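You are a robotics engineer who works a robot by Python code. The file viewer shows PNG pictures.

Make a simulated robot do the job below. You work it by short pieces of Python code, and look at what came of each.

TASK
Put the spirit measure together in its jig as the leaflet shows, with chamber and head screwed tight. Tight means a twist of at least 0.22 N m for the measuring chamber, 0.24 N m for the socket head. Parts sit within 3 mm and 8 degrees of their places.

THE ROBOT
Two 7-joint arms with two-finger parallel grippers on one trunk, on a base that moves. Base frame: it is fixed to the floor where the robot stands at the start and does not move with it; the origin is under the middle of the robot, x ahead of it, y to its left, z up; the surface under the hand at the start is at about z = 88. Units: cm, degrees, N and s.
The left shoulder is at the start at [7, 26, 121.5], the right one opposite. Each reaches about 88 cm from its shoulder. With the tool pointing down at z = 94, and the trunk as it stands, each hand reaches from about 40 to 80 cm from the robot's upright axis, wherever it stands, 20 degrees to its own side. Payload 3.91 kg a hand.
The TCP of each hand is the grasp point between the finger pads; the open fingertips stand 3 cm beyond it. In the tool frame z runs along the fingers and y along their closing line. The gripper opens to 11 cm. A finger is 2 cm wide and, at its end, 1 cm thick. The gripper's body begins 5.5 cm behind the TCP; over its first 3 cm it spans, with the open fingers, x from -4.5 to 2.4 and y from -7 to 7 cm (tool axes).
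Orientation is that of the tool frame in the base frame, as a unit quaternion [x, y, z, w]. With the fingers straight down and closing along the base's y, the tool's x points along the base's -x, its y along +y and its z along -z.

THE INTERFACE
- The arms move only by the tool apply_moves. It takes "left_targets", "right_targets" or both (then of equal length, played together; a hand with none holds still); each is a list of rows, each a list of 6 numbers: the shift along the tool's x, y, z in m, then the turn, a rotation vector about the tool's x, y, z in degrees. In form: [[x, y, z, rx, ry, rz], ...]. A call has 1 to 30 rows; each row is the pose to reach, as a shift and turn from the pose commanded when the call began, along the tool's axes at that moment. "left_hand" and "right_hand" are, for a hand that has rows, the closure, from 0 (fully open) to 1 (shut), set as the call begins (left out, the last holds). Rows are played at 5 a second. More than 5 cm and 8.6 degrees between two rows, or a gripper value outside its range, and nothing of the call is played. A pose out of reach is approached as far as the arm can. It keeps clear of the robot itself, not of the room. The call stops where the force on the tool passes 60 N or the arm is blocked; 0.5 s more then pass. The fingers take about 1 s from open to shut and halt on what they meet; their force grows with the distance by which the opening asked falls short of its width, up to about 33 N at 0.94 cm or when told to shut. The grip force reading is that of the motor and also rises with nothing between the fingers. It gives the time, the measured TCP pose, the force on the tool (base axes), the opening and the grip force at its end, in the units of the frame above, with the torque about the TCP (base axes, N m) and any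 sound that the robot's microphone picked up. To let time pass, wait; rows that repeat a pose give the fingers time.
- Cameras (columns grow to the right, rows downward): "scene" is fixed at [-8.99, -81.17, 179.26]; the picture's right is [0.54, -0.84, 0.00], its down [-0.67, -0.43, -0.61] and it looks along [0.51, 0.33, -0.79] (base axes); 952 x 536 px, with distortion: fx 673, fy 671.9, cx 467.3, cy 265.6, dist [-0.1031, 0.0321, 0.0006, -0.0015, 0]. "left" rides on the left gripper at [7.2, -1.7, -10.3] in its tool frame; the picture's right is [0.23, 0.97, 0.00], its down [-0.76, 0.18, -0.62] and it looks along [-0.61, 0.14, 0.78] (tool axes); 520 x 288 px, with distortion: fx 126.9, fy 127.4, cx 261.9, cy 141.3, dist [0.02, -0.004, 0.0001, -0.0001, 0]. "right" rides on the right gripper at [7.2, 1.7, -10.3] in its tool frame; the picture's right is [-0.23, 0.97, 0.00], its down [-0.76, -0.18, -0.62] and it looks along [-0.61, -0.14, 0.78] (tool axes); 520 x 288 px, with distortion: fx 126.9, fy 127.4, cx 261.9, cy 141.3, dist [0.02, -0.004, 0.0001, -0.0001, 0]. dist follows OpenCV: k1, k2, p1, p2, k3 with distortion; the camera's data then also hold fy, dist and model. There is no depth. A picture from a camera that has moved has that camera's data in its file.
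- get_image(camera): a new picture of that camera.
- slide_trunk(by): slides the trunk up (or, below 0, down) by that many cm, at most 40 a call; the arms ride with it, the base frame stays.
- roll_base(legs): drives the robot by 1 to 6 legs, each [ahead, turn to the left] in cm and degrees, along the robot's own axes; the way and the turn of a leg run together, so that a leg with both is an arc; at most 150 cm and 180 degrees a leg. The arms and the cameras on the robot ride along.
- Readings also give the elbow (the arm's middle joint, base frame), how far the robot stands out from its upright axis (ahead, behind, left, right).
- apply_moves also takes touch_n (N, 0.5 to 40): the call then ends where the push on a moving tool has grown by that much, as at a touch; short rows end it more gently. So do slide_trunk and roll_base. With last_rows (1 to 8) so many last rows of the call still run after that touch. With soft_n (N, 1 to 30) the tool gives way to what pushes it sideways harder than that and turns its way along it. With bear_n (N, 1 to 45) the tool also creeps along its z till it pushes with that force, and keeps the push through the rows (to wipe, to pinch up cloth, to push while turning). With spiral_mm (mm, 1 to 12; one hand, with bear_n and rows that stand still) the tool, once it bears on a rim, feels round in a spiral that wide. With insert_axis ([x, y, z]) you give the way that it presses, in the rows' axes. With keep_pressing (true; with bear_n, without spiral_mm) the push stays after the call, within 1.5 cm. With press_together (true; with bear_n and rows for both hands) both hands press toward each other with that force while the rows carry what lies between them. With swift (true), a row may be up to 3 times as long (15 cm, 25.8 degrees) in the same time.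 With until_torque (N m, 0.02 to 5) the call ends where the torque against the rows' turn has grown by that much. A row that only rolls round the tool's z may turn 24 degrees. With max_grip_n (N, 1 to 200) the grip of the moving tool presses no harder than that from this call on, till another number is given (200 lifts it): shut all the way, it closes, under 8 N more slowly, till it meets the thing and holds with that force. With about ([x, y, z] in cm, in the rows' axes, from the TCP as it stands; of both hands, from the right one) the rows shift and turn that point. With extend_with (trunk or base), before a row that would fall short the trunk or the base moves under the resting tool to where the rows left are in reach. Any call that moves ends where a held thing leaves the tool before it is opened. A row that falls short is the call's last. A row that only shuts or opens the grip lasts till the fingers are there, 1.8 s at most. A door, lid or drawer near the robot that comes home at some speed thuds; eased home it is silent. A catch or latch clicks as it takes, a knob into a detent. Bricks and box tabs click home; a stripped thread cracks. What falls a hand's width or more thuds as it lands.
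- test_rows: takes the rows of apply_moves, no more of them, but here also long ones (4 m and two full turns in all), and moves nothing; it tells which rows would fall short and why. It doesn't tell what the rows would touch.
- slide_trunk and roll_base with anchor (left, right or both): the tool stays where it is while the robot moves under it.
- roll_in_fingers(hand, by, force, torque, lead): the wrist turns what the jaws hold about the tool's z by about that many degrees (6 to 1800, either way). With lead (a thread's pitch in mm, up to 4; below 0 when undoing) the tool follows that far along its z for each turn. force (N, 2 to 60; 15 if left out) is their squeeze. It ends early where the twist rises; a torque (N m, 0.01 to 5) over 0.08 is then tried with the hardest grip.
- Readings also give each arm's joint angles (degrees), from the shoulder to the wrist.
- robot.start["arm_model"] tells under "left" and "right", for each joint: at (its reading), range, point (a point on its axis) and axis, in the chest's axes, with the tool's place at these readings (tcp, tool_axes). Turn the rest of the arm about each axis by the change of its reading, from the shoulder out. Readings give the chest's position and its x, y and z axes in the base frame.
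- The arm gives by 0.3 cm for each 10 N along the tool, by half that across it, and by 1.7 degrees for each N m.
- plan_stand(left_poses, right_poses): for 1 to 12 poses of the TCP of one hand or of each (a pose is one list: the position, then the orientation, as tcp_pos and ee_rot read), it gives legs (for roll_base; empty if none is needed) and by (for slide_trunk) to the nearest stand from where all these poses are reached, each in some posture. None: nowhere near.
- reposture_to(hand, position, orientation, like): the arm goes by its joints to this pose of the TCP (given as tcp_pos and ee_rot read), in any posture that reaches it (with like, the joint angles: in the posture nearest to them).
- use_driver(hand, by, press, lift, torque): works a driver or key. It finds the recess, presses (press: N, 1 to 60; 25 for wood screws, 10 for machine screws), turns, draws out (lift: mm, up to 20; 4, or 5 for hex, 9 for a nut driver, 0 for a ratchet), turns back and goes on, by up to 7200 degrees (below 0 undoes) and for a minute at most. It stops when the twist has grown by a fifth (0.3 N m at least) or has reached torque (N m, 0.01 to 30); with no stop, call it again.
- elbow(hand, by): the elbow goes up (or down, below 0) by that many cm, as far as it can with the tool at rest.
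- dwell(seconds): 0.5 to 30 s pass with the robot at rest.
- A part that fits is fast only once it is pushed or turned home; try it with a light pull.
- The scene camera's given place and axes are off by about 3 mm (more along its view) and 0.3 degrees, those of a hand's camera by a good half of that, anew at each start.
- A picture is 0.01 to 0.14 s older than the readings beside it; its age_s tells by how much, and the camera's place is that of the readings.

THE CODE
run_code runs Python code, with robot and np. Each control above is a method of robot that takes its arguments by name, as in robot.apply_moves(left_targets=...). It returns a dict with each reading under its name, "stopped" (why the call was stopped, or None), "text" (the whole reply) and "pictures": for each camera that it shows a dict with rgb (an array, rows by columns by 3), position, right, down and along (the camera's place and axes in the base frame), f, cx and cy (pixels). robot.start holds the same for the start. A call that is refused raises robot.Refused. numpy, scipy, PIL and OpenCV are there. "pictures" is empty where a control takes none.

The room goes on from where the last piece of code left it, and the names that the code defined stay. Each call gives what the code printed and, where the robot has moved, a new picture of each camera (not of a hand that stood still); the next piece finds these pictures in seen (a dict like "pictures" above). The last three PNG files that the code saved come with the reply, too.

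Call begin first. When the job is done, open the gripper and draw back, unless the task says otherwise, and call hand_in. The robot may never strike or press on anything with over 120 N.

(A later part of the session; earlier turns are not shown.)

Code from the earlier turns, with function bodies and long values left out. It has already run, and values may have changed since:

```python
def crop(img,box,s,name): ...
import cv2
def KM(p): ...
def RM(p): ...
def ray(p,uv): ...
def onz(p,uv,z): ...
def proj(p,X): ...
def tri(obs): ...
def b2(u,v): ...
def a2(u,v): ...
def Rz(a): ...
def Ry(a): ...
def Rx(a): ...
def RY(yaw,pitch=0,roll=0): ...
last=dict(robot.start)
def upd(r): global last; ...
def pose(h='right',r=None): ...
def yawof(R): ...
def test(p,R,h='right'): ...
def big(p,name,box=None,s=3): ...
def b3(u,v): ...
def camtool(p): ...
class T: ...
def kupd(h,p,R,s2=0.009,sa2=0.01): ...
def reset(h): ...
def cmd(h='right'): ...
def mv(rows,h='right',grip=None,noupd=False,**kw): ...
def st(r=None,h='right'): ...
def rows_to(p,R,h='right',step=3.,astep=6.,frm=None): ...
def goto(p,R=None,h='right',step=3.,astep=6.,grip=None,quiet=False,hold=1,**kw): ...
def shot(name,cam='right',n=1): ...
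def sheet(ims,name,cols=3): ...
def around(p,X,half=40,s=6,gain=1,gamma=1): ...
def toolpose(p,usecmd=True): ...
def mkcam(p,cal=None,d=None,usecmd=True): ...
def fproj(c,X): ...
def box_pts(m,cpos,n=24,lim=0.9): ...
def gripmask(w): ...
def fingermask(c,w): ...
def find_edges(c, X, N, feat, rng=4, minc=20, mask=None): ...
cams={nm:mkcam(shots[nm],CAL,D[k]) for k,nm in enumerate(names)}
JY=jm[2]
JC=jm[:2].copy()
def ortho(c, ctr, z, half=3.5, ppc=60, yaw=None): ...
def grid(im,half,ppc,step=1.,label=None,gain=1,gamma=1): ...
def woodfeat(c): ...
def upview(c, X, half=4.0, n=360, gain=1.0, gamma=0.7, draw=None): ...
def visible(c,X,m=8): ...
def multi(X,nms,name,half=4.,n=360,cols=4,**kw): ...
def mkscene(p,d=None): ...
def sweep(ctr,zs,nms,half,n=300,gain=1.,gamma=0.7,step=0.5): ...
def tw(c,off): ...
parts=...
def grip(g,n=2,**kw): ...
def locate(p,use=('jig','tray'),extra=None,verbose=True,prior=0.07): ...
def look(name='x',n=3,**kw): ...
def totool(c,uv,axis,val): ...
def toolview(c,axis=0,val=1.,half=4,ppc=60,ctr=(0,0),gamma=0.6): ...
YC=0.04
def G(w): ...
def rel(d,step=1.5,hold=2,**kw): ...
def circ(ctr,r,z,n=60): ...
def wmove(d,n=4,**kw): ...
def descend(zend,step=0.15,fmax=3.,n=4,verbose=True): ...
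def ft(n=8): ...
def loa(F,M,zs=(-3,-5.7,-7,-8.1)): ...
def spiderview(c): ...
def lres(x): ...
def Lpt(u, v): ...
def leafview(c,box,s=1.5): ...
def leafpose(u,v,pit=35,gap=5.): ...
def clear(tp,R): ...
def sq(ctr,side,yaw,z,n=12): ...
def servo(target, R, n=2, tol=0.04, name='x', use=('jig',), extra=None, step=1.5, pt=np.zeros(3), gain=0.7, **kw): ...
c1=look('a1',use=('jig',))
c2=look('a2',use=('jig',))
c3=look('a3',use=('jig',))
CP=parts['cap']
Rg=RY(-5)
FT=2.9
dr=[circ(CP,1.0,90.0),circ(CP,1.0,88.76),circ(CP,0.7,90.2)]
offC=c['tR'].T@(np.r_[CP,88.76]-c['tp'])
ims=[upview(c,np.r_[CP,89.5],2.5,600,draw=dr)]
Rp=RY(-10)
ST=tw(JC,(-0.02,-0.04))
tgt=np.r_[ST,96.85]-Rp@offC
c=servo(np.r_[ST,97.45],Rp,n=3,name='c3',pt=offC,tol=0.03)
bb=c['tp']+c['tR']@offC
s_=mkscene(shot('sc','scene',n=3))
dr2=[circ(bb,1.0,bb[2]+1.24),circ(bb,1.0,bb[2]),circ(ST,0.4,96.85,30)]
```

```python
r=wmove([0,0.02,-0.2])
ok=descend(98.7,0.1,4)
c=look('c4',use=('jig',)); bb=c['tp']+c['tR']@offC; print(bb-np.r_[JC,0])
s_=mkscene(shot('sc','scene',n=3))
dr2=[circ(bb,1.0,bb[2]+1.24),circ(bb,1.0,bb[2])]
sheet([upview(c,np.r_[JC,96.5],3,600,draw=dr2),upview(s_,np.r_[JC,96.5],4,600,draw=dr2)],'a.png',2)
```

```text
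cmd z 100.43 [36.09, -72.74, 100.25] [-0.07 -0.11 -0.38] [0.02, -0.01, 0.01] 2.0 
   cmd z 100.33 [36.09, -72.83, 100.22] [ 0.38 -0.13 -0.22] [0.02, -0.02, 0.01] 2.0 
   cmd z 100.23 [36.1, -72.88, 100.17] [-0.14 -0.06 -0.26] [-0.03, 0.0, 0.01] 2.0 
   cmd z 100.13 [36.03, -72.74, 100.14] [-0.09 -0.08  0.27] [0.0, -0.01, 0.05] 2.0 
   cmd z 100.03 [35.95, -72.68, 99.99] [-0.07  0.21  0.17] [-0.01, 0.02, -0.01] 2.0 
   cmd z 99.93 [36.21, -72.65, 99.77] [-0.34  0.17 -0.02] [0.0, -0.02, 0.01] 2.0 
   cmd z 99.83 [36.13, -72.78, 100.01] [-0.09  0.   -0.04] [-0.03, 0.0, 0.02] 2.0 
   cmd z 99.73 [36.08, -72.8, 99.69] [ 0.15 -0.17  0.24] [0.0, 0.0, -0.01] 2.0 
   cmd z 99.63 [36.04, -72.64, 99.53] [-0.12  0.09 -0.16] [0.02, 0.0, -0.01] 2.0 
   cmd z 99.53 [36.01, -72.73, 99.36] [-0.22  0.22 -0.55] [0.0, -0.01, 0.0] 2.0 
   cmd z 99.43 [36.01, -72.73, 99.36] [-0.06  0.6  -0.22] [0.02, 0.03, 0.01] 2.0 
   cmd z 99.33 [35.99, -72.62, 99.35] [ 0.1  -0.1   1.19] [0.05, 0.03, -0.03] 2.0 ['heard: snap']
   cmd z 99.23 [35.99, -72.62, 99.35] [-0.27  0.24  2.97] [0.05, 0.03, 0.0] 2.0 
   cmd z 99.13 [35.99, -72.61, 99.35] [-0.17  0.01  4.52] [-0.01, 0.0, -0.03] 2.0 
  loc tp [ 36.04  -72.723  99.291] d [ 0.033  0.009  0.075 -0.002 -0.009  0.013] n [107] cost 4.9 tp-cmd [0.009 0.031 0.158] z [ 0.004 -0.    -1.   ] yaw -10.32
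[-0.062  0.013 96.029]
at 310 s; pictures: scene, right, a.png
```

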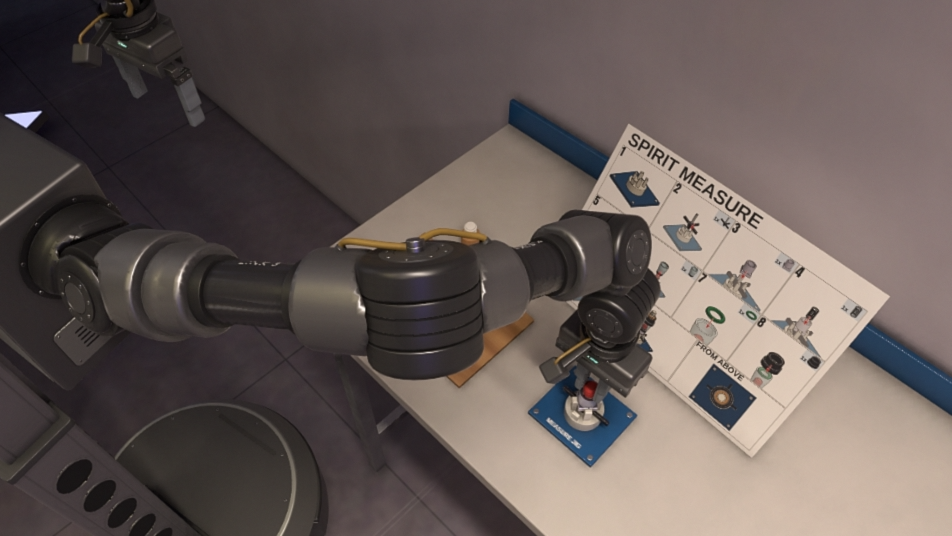

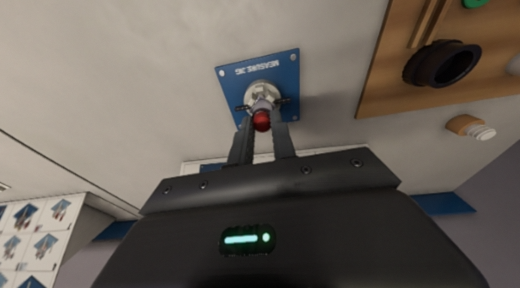

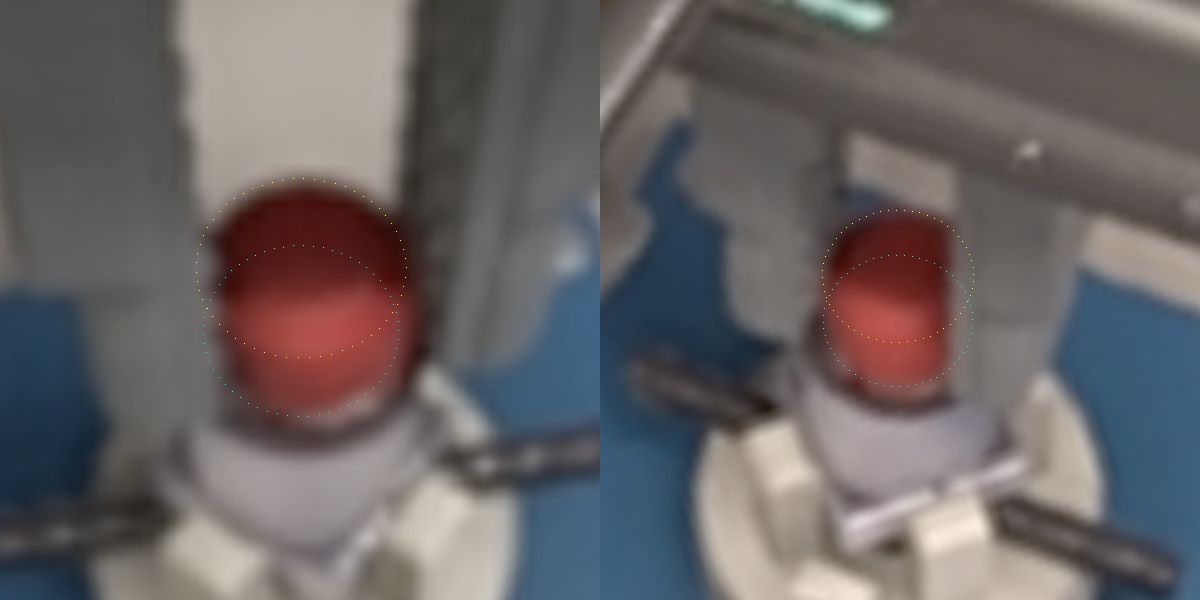

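```python
ok=descend(98.7,0.1,11)
c1=look('c5',use=('jig',))
z0=cmd()[0][2]
r=wmove([0,0,99.35-z0]); st()
r=wmove([0,0,0.35]); st()
c2=look('c6',use=('jig',))
s2=mkscene(shot('sc','scene',n=3))
r=wmove([0,0,-0.35]); st()
ok=descend(99.1,0.1,2)
s1=mkscene(shot('sc','scene',n=3))
sheet([upview(c1,np.r_[JC,94],5,600),upview(c2,np.r_[JC,94],5,600),upview(s1,np.r_[JC,94],5,600),upview(s2,np.r_[JC,94],5,600)],'a.png',2)
```

```text
cmd z 99.03 [35.99, -72.6, 99.35] [-0.5  -0.28  6.54] [0.0, 0.06, -0.03] 2.0 
   cmd z 98.93 [36.03, -72.57, 99.35] [-1.16 -1.48  8.68] [-0.02, 0.11, 0.0] 2.0 
!! off by [-0.012  0.184  0.507]
   cmd z 98.83 [36.02, -72.57, 99.34] [-1.03 -1.53  9.96] [-0.04, 0.07, -0.01] 2.0 
!! off by [0.058 0.104 0.607]
   cmd z 98.73 [36.09, -72.65, 99.34] [-1.35 -1.28 12.31] [-0.06, 0.05, 0.01] 2.0 
  loc tp [ 36.071 -72.684  99.304] d [ 0.008 -0.039 -0.023 -0.008 -0.006  0.005] n [108] cost 4.3 tp-cmd [0.04  0.07  0.572] z [ 0.005 -0.003 -1.   ] yaw -10.31
t=314.8 p=[ 36.11 -72.69  99.48] cmd=[ 36.03 -72.75  99.35] yaw=-10.3 z=[ 0.004  0.004 -1.   ] F=[-0.1, 1.4, -0.6] mF=[-0.19, 0.69, -0.76] M=[0.06, 0.04, 0.01] w=2.0 gf=26.1 j7=98.3 stop=None
t=315.7 p=[ 36.17 -72.71  99.73] cmd=[ 36.03 -72.75  99.7 ] yaw=-10.3 z=[ 0.004  0.004 -1.   ] F=[-0.3, 0.7, 0.5] mF=[-0.39, 0.94, -0.54] M=[0.09, 0.0, 0.0] w=2.0 gf=25.9 j7=98.1 stop=None
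  loc tp [ 36.147 -72.782  99.739] d [ 0.061 -0.007  0.02  -0.002 -0.013 -0.009] n [109] cost 5.2 tp-cmd [ 0.116 -0.028  0.039] z [ 0.004  0.003 -1.   ] yaw -10.29
t=316.6 p=[ 36.17 -72.71  99.28] cmd=[ 36.03 -72.75  99.35] yaw=-10.3 z=[ 0.004  0.004 -1.   ] F=[-0.3, 0.8, -0.5] mF=[-0.12, 1.1, -0.32] M=[0.11, 0.01, 0.0] w=2.0 gf=25.7 j7=98.3 stop=None
   cmd z 99.25 [36.13, -72.72, 99.25] [ 0.41  0.91 -0.3 ] [0.09, -0.01, 0.0] 2.0 
   cmd z 99.15 [36.14, -72.7, 99.24] [0.02 1.09 2.54] [0.08, 0.0, -0.03] 2.0
at 318 s; pictures: scene, a.png
```

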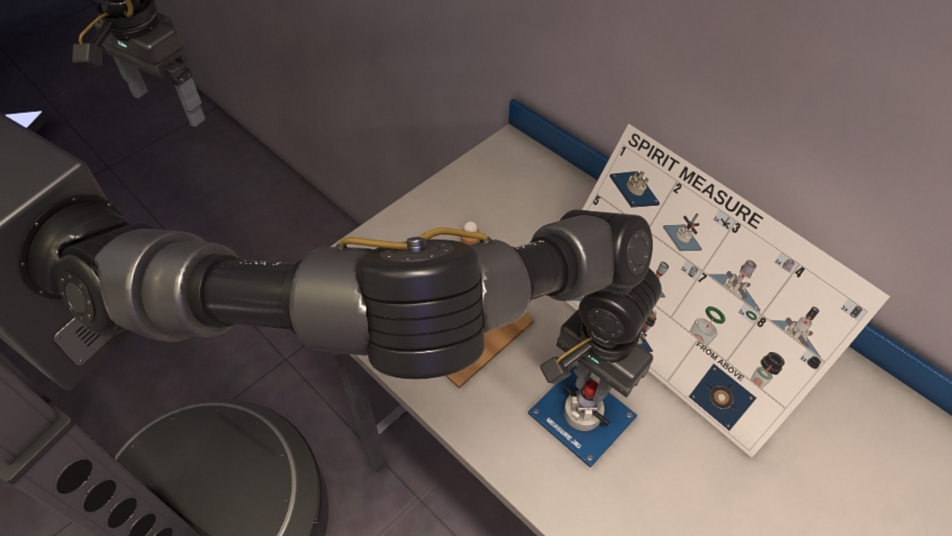

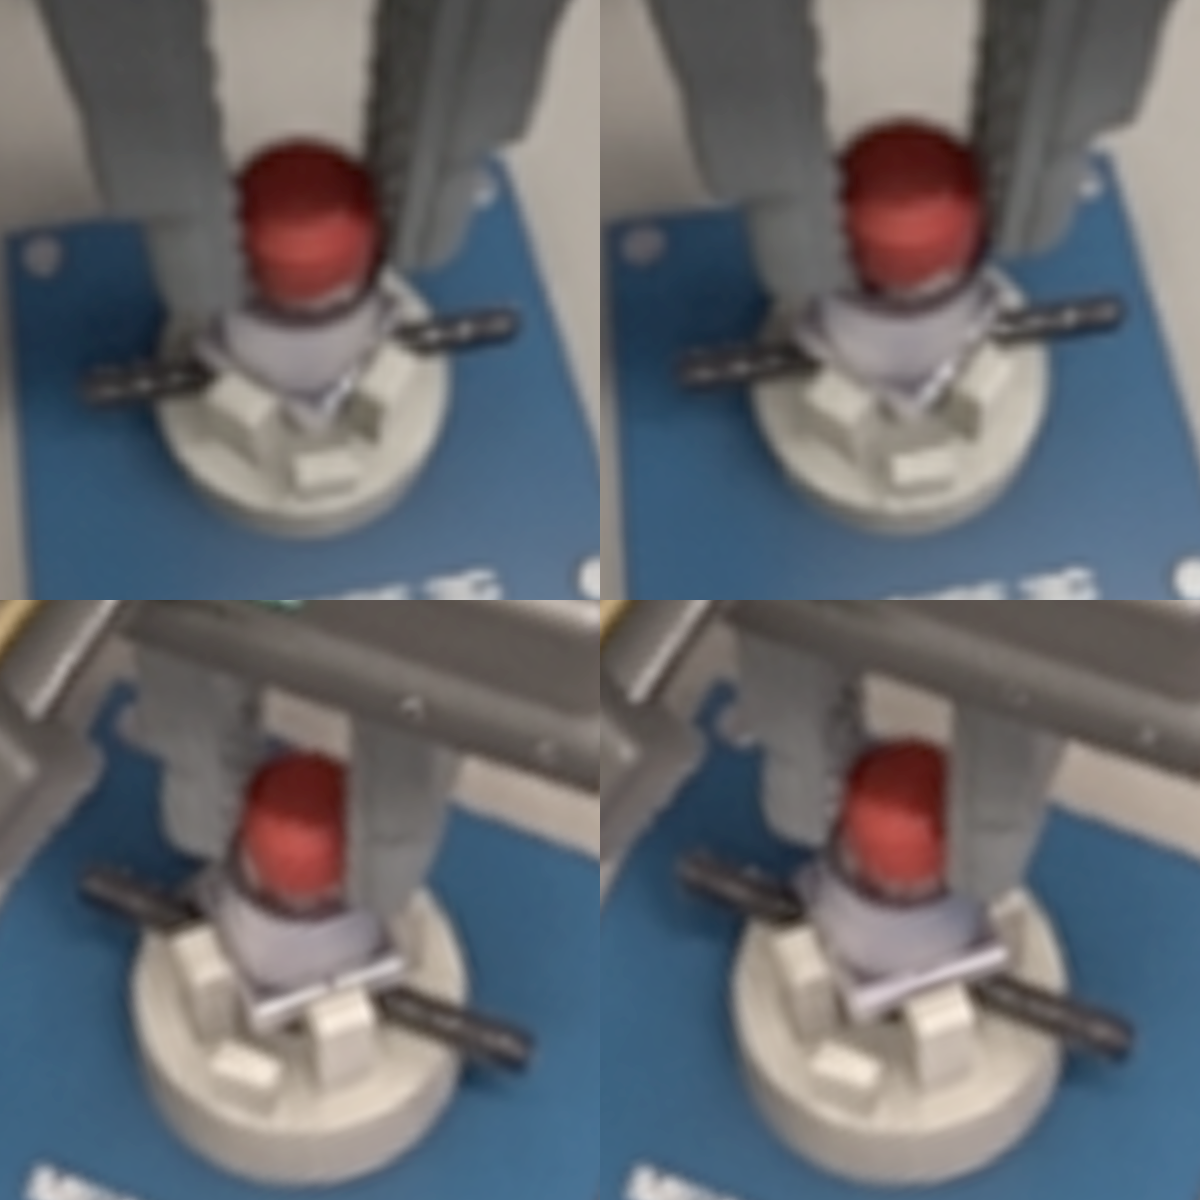

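```python
r=grip(G(3.6),7,noupd=True); st()
r=rel([0,0,3.5],step=1.5)
c1=look('a1',use=('jig',))
r=goto(np.r_[JC,103],RY(77),astep=8,hold=2,grip=G(6)); c2=look('a2',use=('jig',))
r=goto(np.r_[JC+[1,2],102.2],RY(77,40),astep=8,hold=2); c3=look('a3',use=('jig',))
dr=[circ(JC,1.0,97.15,30),circ(JC,1.3,95.45,40),circ(JC,1.0,95.9,40),sq(JC,2.6,JY+45,92.36)]
sheet([upview(c,np.r_[JC,95],3.5,600,draw=dr) for c in [c1,c2,c3]],'a.png',3)
r=goto(np.r_[JC,105],RY(60),astep=8)
```

```text
t=320.2 p=[ 36.07 -72.76  99.17] cmd=[ 36.03 -72.75  99.15] yaw=-10.3 z=[ 0.004  0.004 -1.   ] F=[-0.3, 0.0, -0.3] mF=[-0.07, 0.24, 0.31] M=[0.03, -0.04, 0.01] w=3.61 gf=0.0 j7=98.3 stop=None
t=321.3 p=[ 35.97 -72.67 102.61] cmd=[ 36.03 -72.75 102.65] yaw=-10.3 z=[ 0.004  0.004 -1.   ] F=[-0.2, 0.8, 0.1] mF=[-0.15, 0.0, 0.14] M=[-0.01, -0.03, 0.0] w=3.61 gf=0.1 j7=98.0 stop=None
  loc tp [ 35.999 -72.738 102.552] d [ 0.021 -0.01  -0.066 -0.002 -0.005  0.015] n [119] cost 11.0 tp-cmd [-0.032  0.016 -0.098] z [ 0.005  0.003 -1.   ] yaw -10.33
t=324.0 p=[ 36.14 -72.77 102.87] cmd=[ 36.14 -72.73 102.94] yaw=77.1 z=[-0.003  0.    -1.   ] F=[0.6, -0.3, 0.2] mF=[0.4, 0.21, -0.13] M=[-0.01, -0.02, -0.03] w=5.99 gf=0.1 j7=21.3 stop=None
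  loc tp [ 36.1   -72.736 102.908] d [ 0.013 -0.035 -0.047  0.001  0.003 -0.008] n [143] cost 16.4 tp-cmd [-0.041 -0.009 -0.035] z [ 0.     0.003 -1.   ] yaw 76.97
t=325.9 p=[ 37.19 -70.5  102.18] cmd=[ 37.16 -70.63 102.19] yaw=77.0 z=[ 0.145  0.627 -0.766] F=[0.5, -0.1, -0.1] mF=[0.35, -0.34, 0.38] M=[-0.01, 0.0, 0.01] w=5.99 gf=0.0 j7=16.9 stop=None
  loc tp [ 37.151 -70.54  102.323] d [ 0.006  0.019  0.078  0.006 -0.002  0.002] n [64] cost 5.9 tp-cmd [-0.006  0.09   0.129] z [ 0.143  0.626 -0.767] yaw 77.11
t=327.7 p=[ 36.14 -72.78 104.99] cmd=[ 36.14 -72.72 105.  ] yaw=59.8 z=[ 0.004 -0.002 -1.   ] F=[0.4, 0.2, -0.3] mF=None M=[0.01, -0.03, 0.01] w=5.99 gf=0.1 j7=34.1 stop=None
at 328 s; pictures: scene, right, a.png
```

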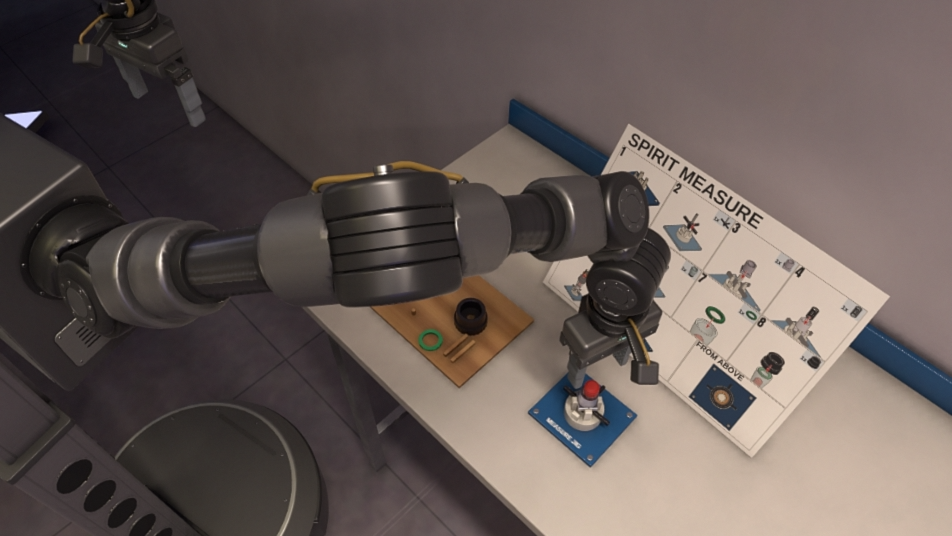

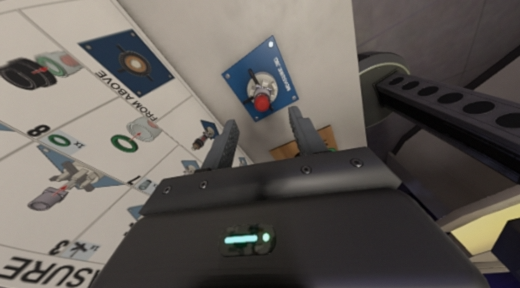

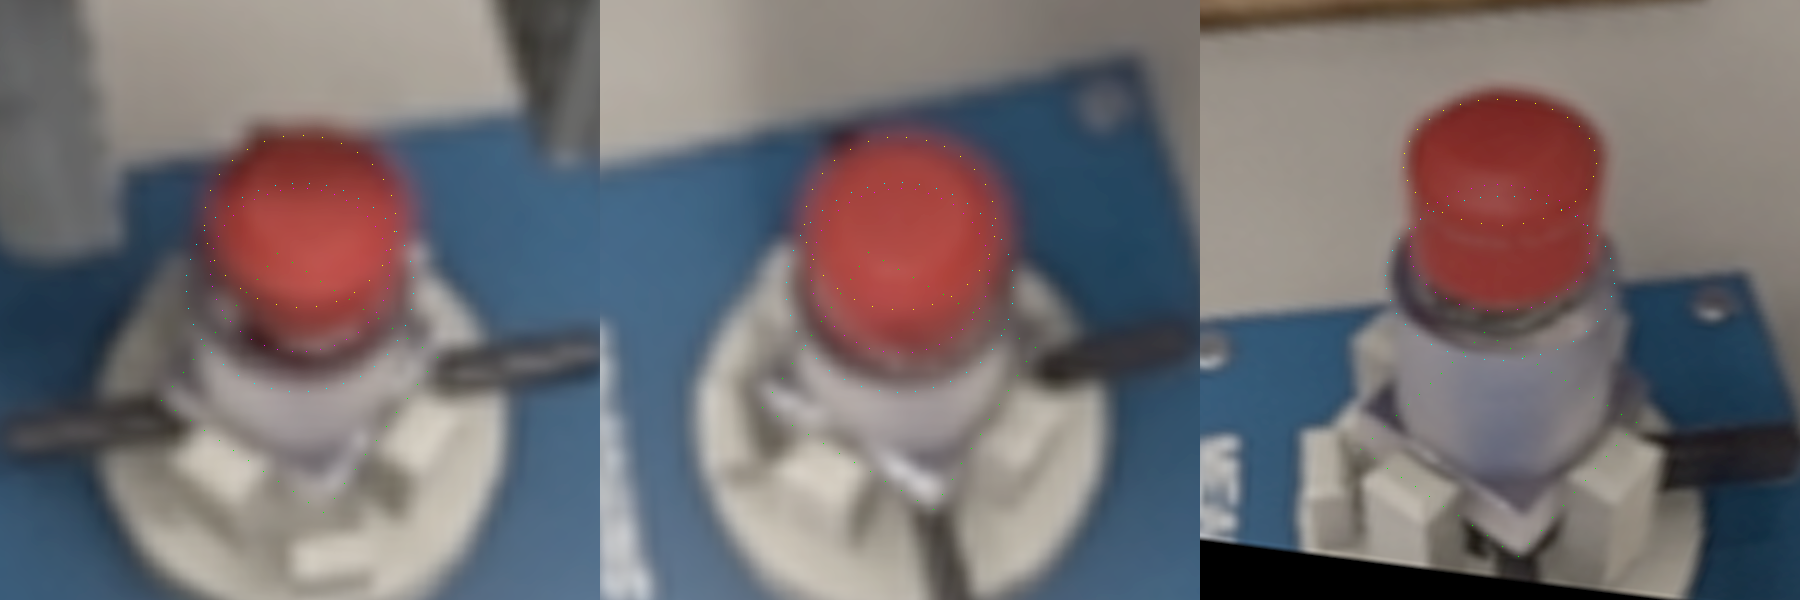

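```python
CH=parts['chamber']
r=goto([40,-48,106],RY(77),quiet=True,grip=G(7),hold=0)
for nm,tp,R in [('ch0',np.r_[CH+[1,2],101.5],RY(77,35)),('ch1',np.r_[CH+[0.5,3],101],RY(77,0)),('ch2',np.r_[CH+[2,2],101],RY(30,0))]:
    tx=test(tp,R)['text']; print(tx)
    if 'every row' in tx:
        r=goto(tp,R,hold=2,astep=7); print(r['right_joint angles'],r['right_elbow']); look(nm,use=('tray',))
dr=[circ(CH,2.15,94.6),circ(CH,1.72,88.76),circ(CH,2.15,92.6),circ(CH,1.72,89.8)]
sheet([upview(cams[k],np.r_[CH,91.7],4,600,draw=dr) for k in ['ch0','ch1','ch2','tr6','S0','b0'] if k in cams],'a.png',3)
```

```text
every row is in reach
t=332.4 p=[ 39.7  -32.21 101.27] cmd=[ 39.64 -32.25 101.42] yaw=76.8 z=[ 0.135  0.557 -0.819] F=[-0.3, -0.7, -0.3] mF=[-0.21, -0.02, -0.14] M=[0.01, 0.0, -0.01] w=6.99 gf=0.1 j7=71.9 stop=None
[-32.5, 115.9, 15.1, 131.0, -27.8, 16.6, 71.9] [18.81, -59.58, 134.52]
  loc tp [ 39.652 -32.22  101.367] d [ 0.    -0.006 -0.02  -0.    -0.002  0.004] n [43] cost 3.3 tp-cmd [ 0.008  0.028 -0.053] z [ 0.135  0.557 -0.819] yaw 76.86
every row is in reach
t=334.3 p=[ 39.14 -31.24 101.01] cmd=[ 39.12 -31.26 101.  ] yaw=77.1 z=[-0.001  0.002 -1.   ] F=[0.0, -0.4, 1.0] mF=[-0.06, -0.23, 0.46] M=[0.0, 0.02, -0.03] w=6.99 gf=0.1 j7=95.4 stop=None
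[-41.6, 144.8, 28.3, 135.3, -44.6, 9.3, 95.4] [30.0, -46.45, 143.49]
  loc tp [ 39.162 -31.337 100.972] d [ 0.039 -0.058 -0.034 -0.006 -0.019  0.036] n [70] cost 5.7 tp-cmd [ 0.04  -0.077 -0.031] z [-0.001  0.002 -1.   ] yaw 77.04
every row is in reach
t=336.1 p=[ 40.6  -32.42 101.06] cmd=[ 40.61 -32.31 101.02] yaw=29.9 z=[ 0.005 -0.003 -1.   ] F=[0.7, 0.3, -0.4] mF=[0.06, -0.44, 0.46] M=[-0.02, 0.03, 0.01] w=6.99 gf=0.2 j7=139.3 stop=None
[-46.8, 138.0, 38.8, 132.1, -56.0, 10.5, 139.3] [30.24, -49.81, 139.51]
  loc tp [ 40.656 -32.38  100.991] d [ 0.023 -0.03  -0.017 -0.001  0.004  0.024] n [111] cost 7.2 tp-cmd [ 0.045 -0.073 -0.025] z [ 0.004 -0.004 -1.   ] yaw 29.86
at 336 s; pictures: scene, right, a.png
```

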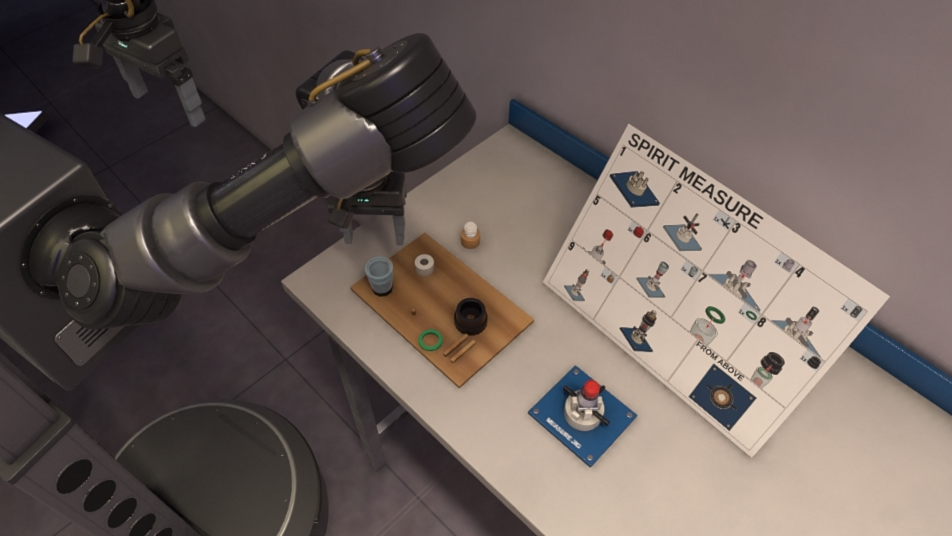

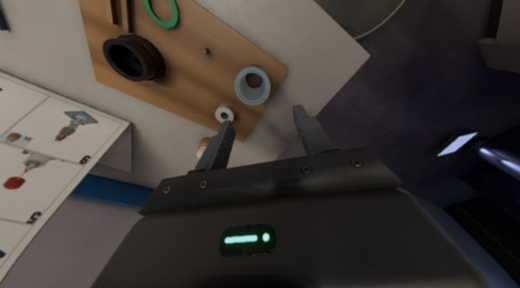

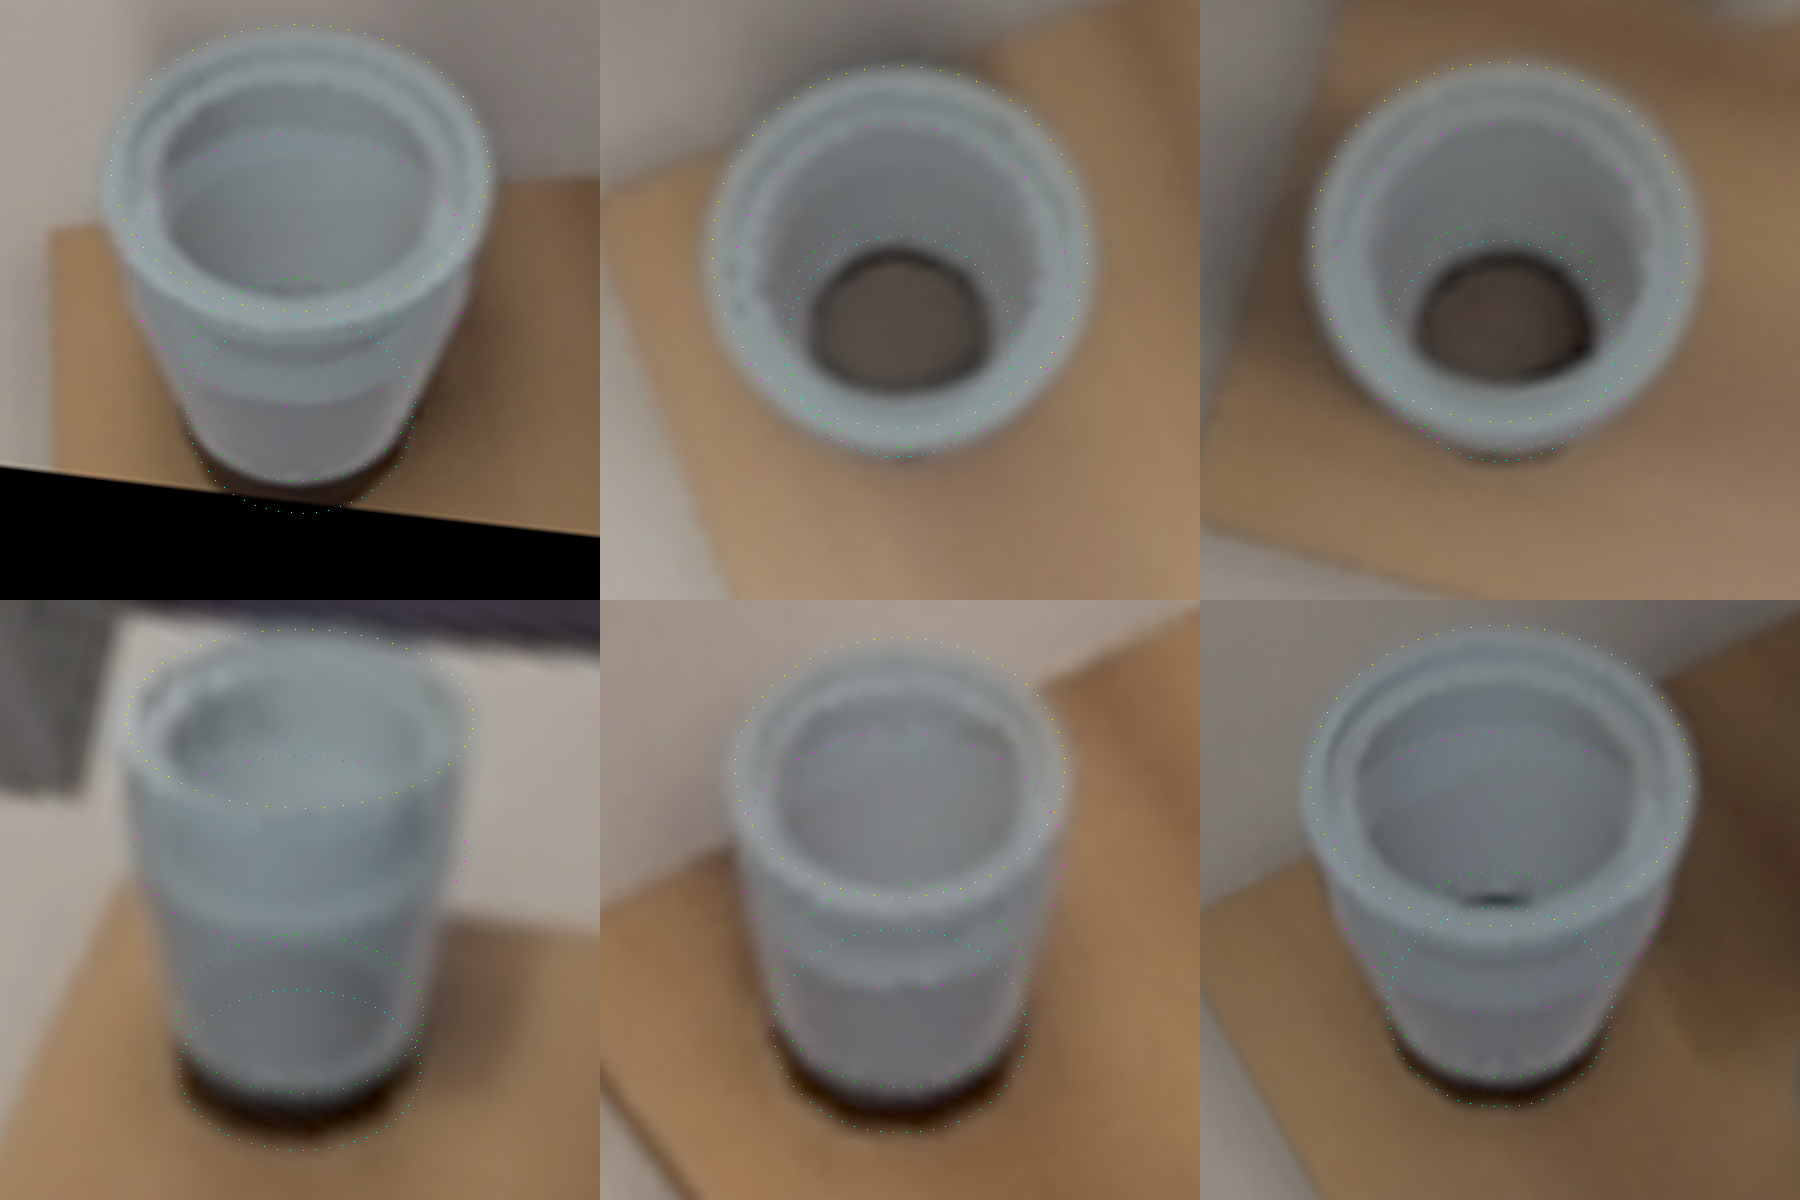

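```python
CH=tw(parts['chamber'],(-0.03,0)); Rg=RY(60)
tgt=np.r_[CH,92.3+FT]-Rg@[0,YC,0]
r=goto(tgt+[0,0,5],Rg,grip=G(6.4),hold=2)
print(test(tgt,Rg)['text'])
c=servo(np.r_[CH,96.0],Rg,n=1,name='h0',use=('tray',),pt=np.array([0,YC,FT]))
r=goto(cmd()[0]+[0,0,92.3+FT-c['tp'][2]],step=1,touch_n=3,hold=2,noupd=True); print(r['right_joint angles'])
c=servo(np.r_[CH,92.3],Rg,n=2,name='h1',use=('tray',),pt=np.array([0,YC,FT]))
dr=[circ(CH,2.2,94.5),circ(CH,1.7,88.76),circ(CH,1.55,94.2)]
sheet([upview(c,np.r_[CH,92.5],4,600,draw=dr),grid(ortho(c,CH,94.5,3,100),3,100,step=.5,gamma=0.7)],'a.png',2)
```

```text
t=337.8 p=[ 38.59 -34.41 100.21] cmd=[ 38.61 -34.31 100.2 ] yaw=60.0 z=[-0.001  0.002 -1.   ] F=[-0.2, 0.7, -0.9] mF=[-0.14, 0.17, -0.01] M=[0.01, -0.03, 0.0] w=6.39 gf=0.1 j7=107.3 stop=None
every row is in reach
  servo err [-0.048  0.067 -1.272] [-0.019  0.121  0.138] tp [ 38.662 -34.349 100.172]
  servo err [ 0.035  0.034 -0.041] [0.022 0.013 0.211] tp [ 38.585 -34.315  98.941]
t=340.9 p=[ 38.63 -34.24  95.3 ] cmd=[ 38.58 -34.26  95.19] yaw=59.7 z=[ 0.003  0.002 -1.   ] F=[0.6, 0.2, 0.1] mF=[-0.09, -0.33, -0.19] M=[0.01, -0.01, 0.02] w=6.39 gf=0.0 j7=106.6 stop=None
[-54.2, 134.4, 35.4, 133.8, -54.0, 0.2, 106.6]
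  servo err [ 0.031 -0.039 -0.067] [-0.038  0.081  0.176] tp [ 38.585 -34.244  95.268]
at 341 s; pictures: scene, right, a.png
```

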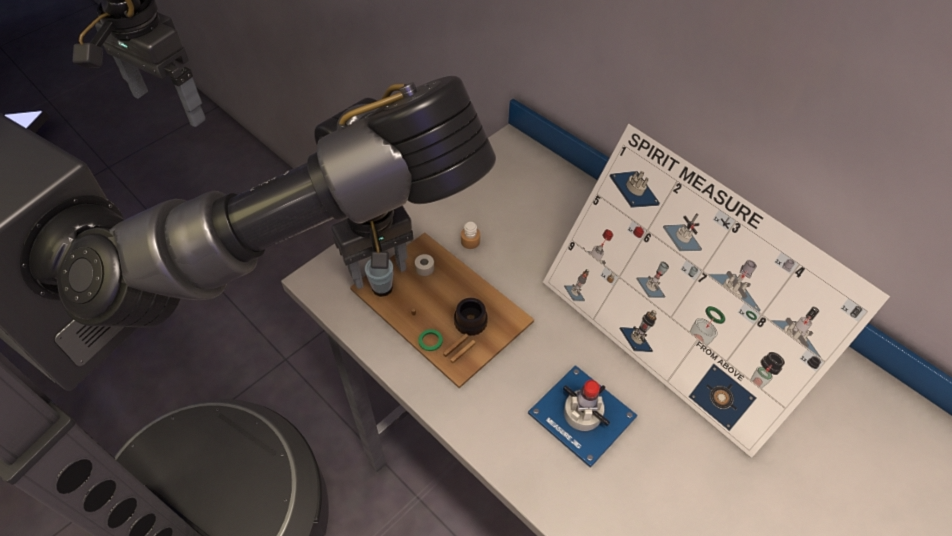

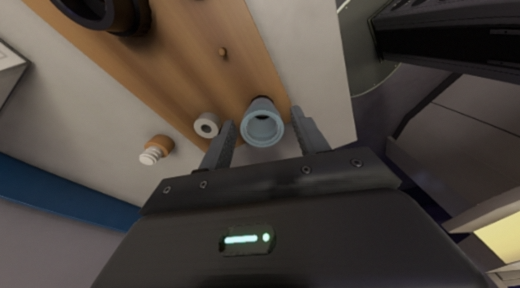

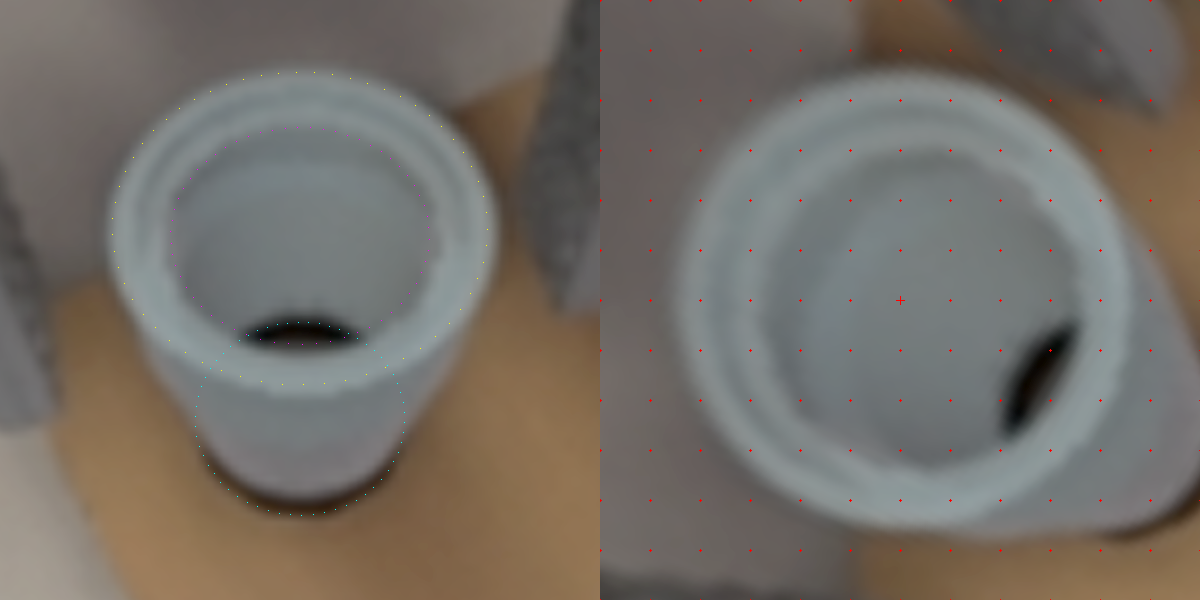

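```python
r=grip(1.0,8,max_grip_n=20,noupd=True); st()
c=look('h2',use=('tray',))
offH=c['tR'].T@(np.r_[CH,88.76]-c['tp']); print('in tool',offH)
def chdraw(c,off):
    out=[]
    for rr,dz in [(2.25,5.74),(1.7,0),(1.55,5.44)]:
        C=circ([off[0],off[1]],rr,off[2]-dz); out.append(c['tp']+C@c['tR'].T)
    return out
ims=[upview(c,np.r_[CH,92.5],4,600,draw=chdraw(c,offH))]
r=rel([0,0,1.5],step=0.5,quiet=True)
r=rel([0,0,9],step=2,quiet=True,hold=0)
r=goto([38,-52,108],RY(110),step=2,astep=6,quiet=True,hold=0)
r=goto(np.r_[JC,108],RY(170),step=2,astep=6)
print(last['right_joint angles'])
r=goto(np.r_[JC,108],RY(240),step=2,astep=7,hold=2)
print(last['right_joint angles'],[l for l in r['text'].split('\n') if 'allow' in l])
c=look('h3',use=('jig',))
bb=c['tp']+c['tR']@offH
s_=mkscene(shot('sc','scene',n=3))
ims+=[upview(c,bb+[0,0,3.74],4,600,draw=chdraw(c,offH)),upview(s_,bb+[0,0,0],6,600,draw=chdraw(c,offH))]
sheet(ims,'a.png')
```

```text
t=343.4 p=[ 38.64 -34.23  95.26] cmd=[ 38.58 -34.26  95.19] yaw=59.7 z=[ 0.003  0.002 -1.   ] F=[-0.7, -0.1, 0.8] mF=[-0.01, 0.06, 0.42] M=[0.06, 0.03, 0.0] w=4.33 gf=19.4 j7=106.5 stop=None
  loc tp [ 38.575 -34.3    95.229] d [ 0.012 -0.003  0.032 -0.005 -0.006  0.005] n [49] cost 2.0 tp-cmd [-0.004 -0.036  0.04 ] z [ 0.001  0.002 -1.   ] yaw 59.80
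in tool [-0.027  0.01   6.469]
t=351.2 p=[ 36.29 -72.78 108.01] cmd=[ 36.2  -72.73 108.  ] yaw=170.2 z=[-0.    -0.002 -1.   ] F=[0.2, 0.0, -0.4] mF=None M=[0.01, -0.01, 0.02] w=4.33 gf=18.8 j7=-81.6 stop=None
[-18.5, 123.8, -14.7, 77.1, -61.2, 38.7, -81.6]
t=353.8 p=[ 36.31 -72.78 108.  ] cmd=[ 36.2  -72.72 108.  ] yaw=-119.9 z=[-0.002 -0.001 -1.   ] F=[0.8, -0.3, 0.3] mF=[-0.03, 0.08, -0.39] M=[0.0, 0.01, 0.02] w=4.33 gf=19.0 j7=-140.2 stop=None
[-20.5, 131.2, -27.8, 81.3, -40.6, 44.9, -140.2] ["right joints allow a turn about the tool's z of: [330.0, -70.0]"]
  loc tp [ 36.142 -72.861 107.711] d [-0.065 -0.071 -0.274 -0.03  -0.002  0.014] n [134] cost 39.8 tp-cmd [-0.059 -0.136 -0.289] z [ 0.001 -0.001 -1.   ] yaw -119.89
at 354 s; pictures: scene, right, a.png
```

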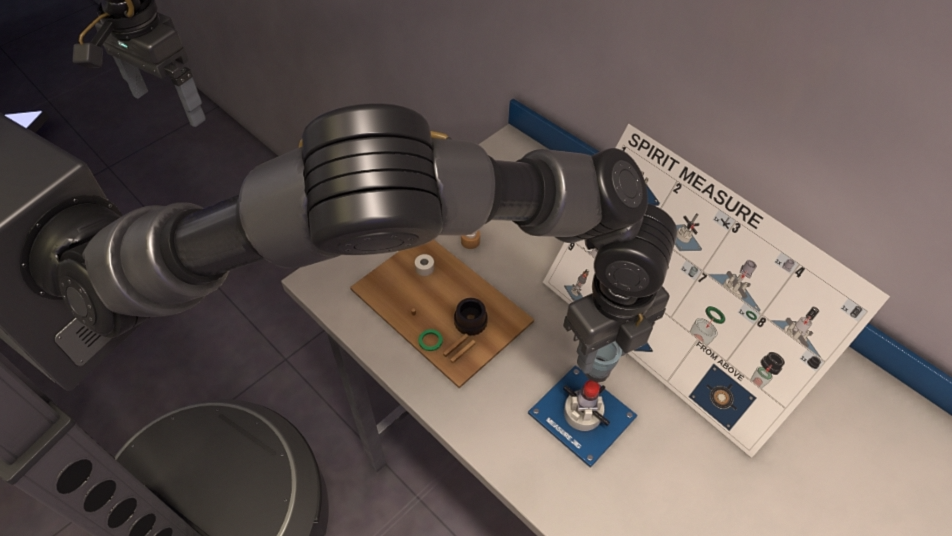

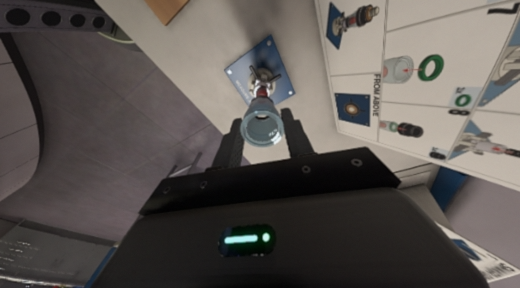

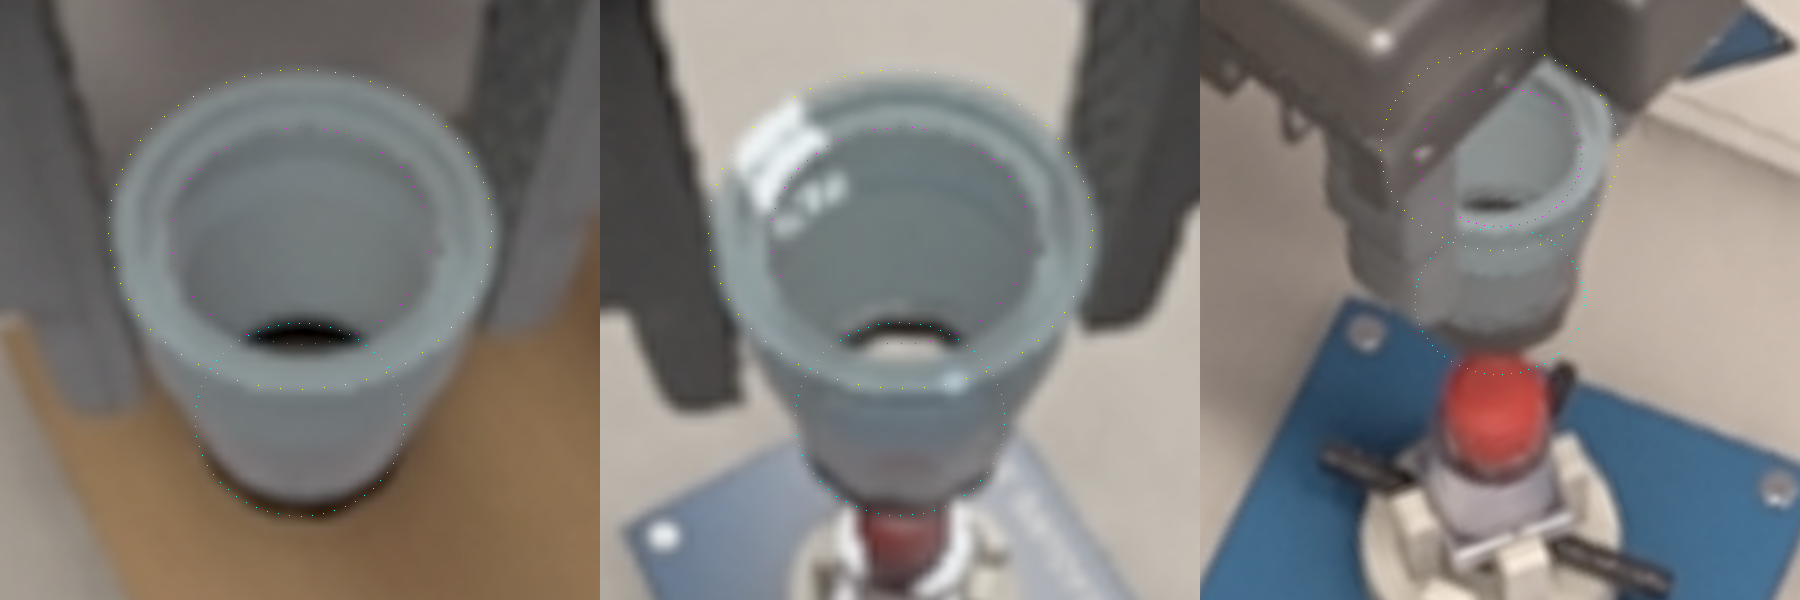

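```python
r=goto(np.r_[JC,107],RY(160),astep=8,quiet=True,hold=0)
Rp=RY(80); offH=np.array([-0.02,0.02,6.47])
ST=tw(JC,(0.02,-0.02))
tgt=np.r_[ST,97.9]-Rp@offH
r=goto(tgt+[0,0,1],Rp,astep=8,hold=1)
r=goto(tgt,Rp,step=1,hold=2,touch_n=3)
def chmask(c):
    m=np.zeros((288,520),np.uint8)
    uv=fproj(c,np.vstack(chdraw(c,offH))); cv2.fillConvexPoly(m,cv2.convexHull(uv.astype(np.int32)),1)
    return cv2.dilate(m,np.ones((7,7),np.uint8))
c=servo(np.r_[ST,97.9],Rp,n=2,name='h4',pt=offH,extra=chmask)
ok=descend(95.9+6.47,0.3,2.0,n=3)
c=look('h5',use=('jig',),extra=chmask); bb=c['tp']+c['tR']@offH; print(bb-np.r_[ST,0])
s_=mkscene(shot('sc','scene',n=3))
sheet([upview(c,bb+[0,0,1],4.5,700,draw=chdraw(c,offH)),upview(s_,bb+[0,0,0],5,700,draw=chdraw(c,offH))],'a.png',2)
```

```text
t=359.5 p=[ 36.16 -72.64 105.37] cmd=[ 36.17 -72.71 105.37] yaw=80.0 z=[ 0.003 -0.    -1.   ] F=[-0.1, -0.4, 0.0] mF=None M=[-0.02, 0.02, -0.01] w=4.33 gf=19.1 j7=4.7 stop=None
t=360.4 p=[ 36.23 -72.66 104.32] cmd=[ 36.19 -72.72 104.36] yaw=80.2 z=[ 0.     0.003 -1.   ] F=[-1.1, -0.4, 0.9] mF=[0.13, -0.2, -0.2] M=[0.02, 0.02, -0.02] w=4.33 gf=18.8 j7=5.3 stop=None
  servo err [-0.031 -0.162  0.11 ] [-0.09   0.068 -0.191] tp [ 36.195 -72.589 104.26 ]
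  servo err [-0.017  0.063  0.002] [-0.073  0.078 -0.156] tp [ 36.18  -72.812 104.368]
  servo err [0.011 0.02  0.049] [-0.08   0.095 -0.156] tp [ 36.151 -72.769 104.321]
   cmd z 104.13 [36.17, -72.7, 104.06] [ 0.26 -0.03 -0.45] [-0.03, -0.01, 0.0] 4.33 
   cmd z 103.83 [36.18, -72.85, 103.85] [ 0.07  0.06 -0.66] [-0.03, -0.02, -0.03] 4.33 
   cmd z 103.53 [36.14, -72.72, 103.48] [-0.25  0.07 -0.75] [0.01, 0.02, 0.02] 4.33 
   cmd z 103.23 [36.1, -72.9, 103.19] [ 0.17 -0.04  0.03] [0.02, -0.04, 0.02] 4.33 
   cmd z 102.93 [36.23, -72.61, 102.95] [ 0.39 -0.25 -0.32] [-0.05, 0.0, 0.02] 4.33 
   cmd z 102.63 [36.12, -72.89, 102.71] [ 0.56 -0.31 -0.33] [0.01, 0.0, -0.01] 4.33 
   cmd z 102.37 [36.02, -72.85, 102.36] [-0.13  0.12 -0.3 ] [0.0, -0.01, 0.04] 4.33 
  loc tp [ 36.082 -72.813 102.35 ] d [ 0.001 -0.    -0.019  0.007  0.003 -0.045] n [99] cost 12.7 tp-cmd [-0.072 -0.024 -0.02 ] z [ 0.003  0.002 -1.   ] yaw 80.14
[-0.068 -0.058 95.88 ]
at 368 s; pictures: scene, right, a.png
```

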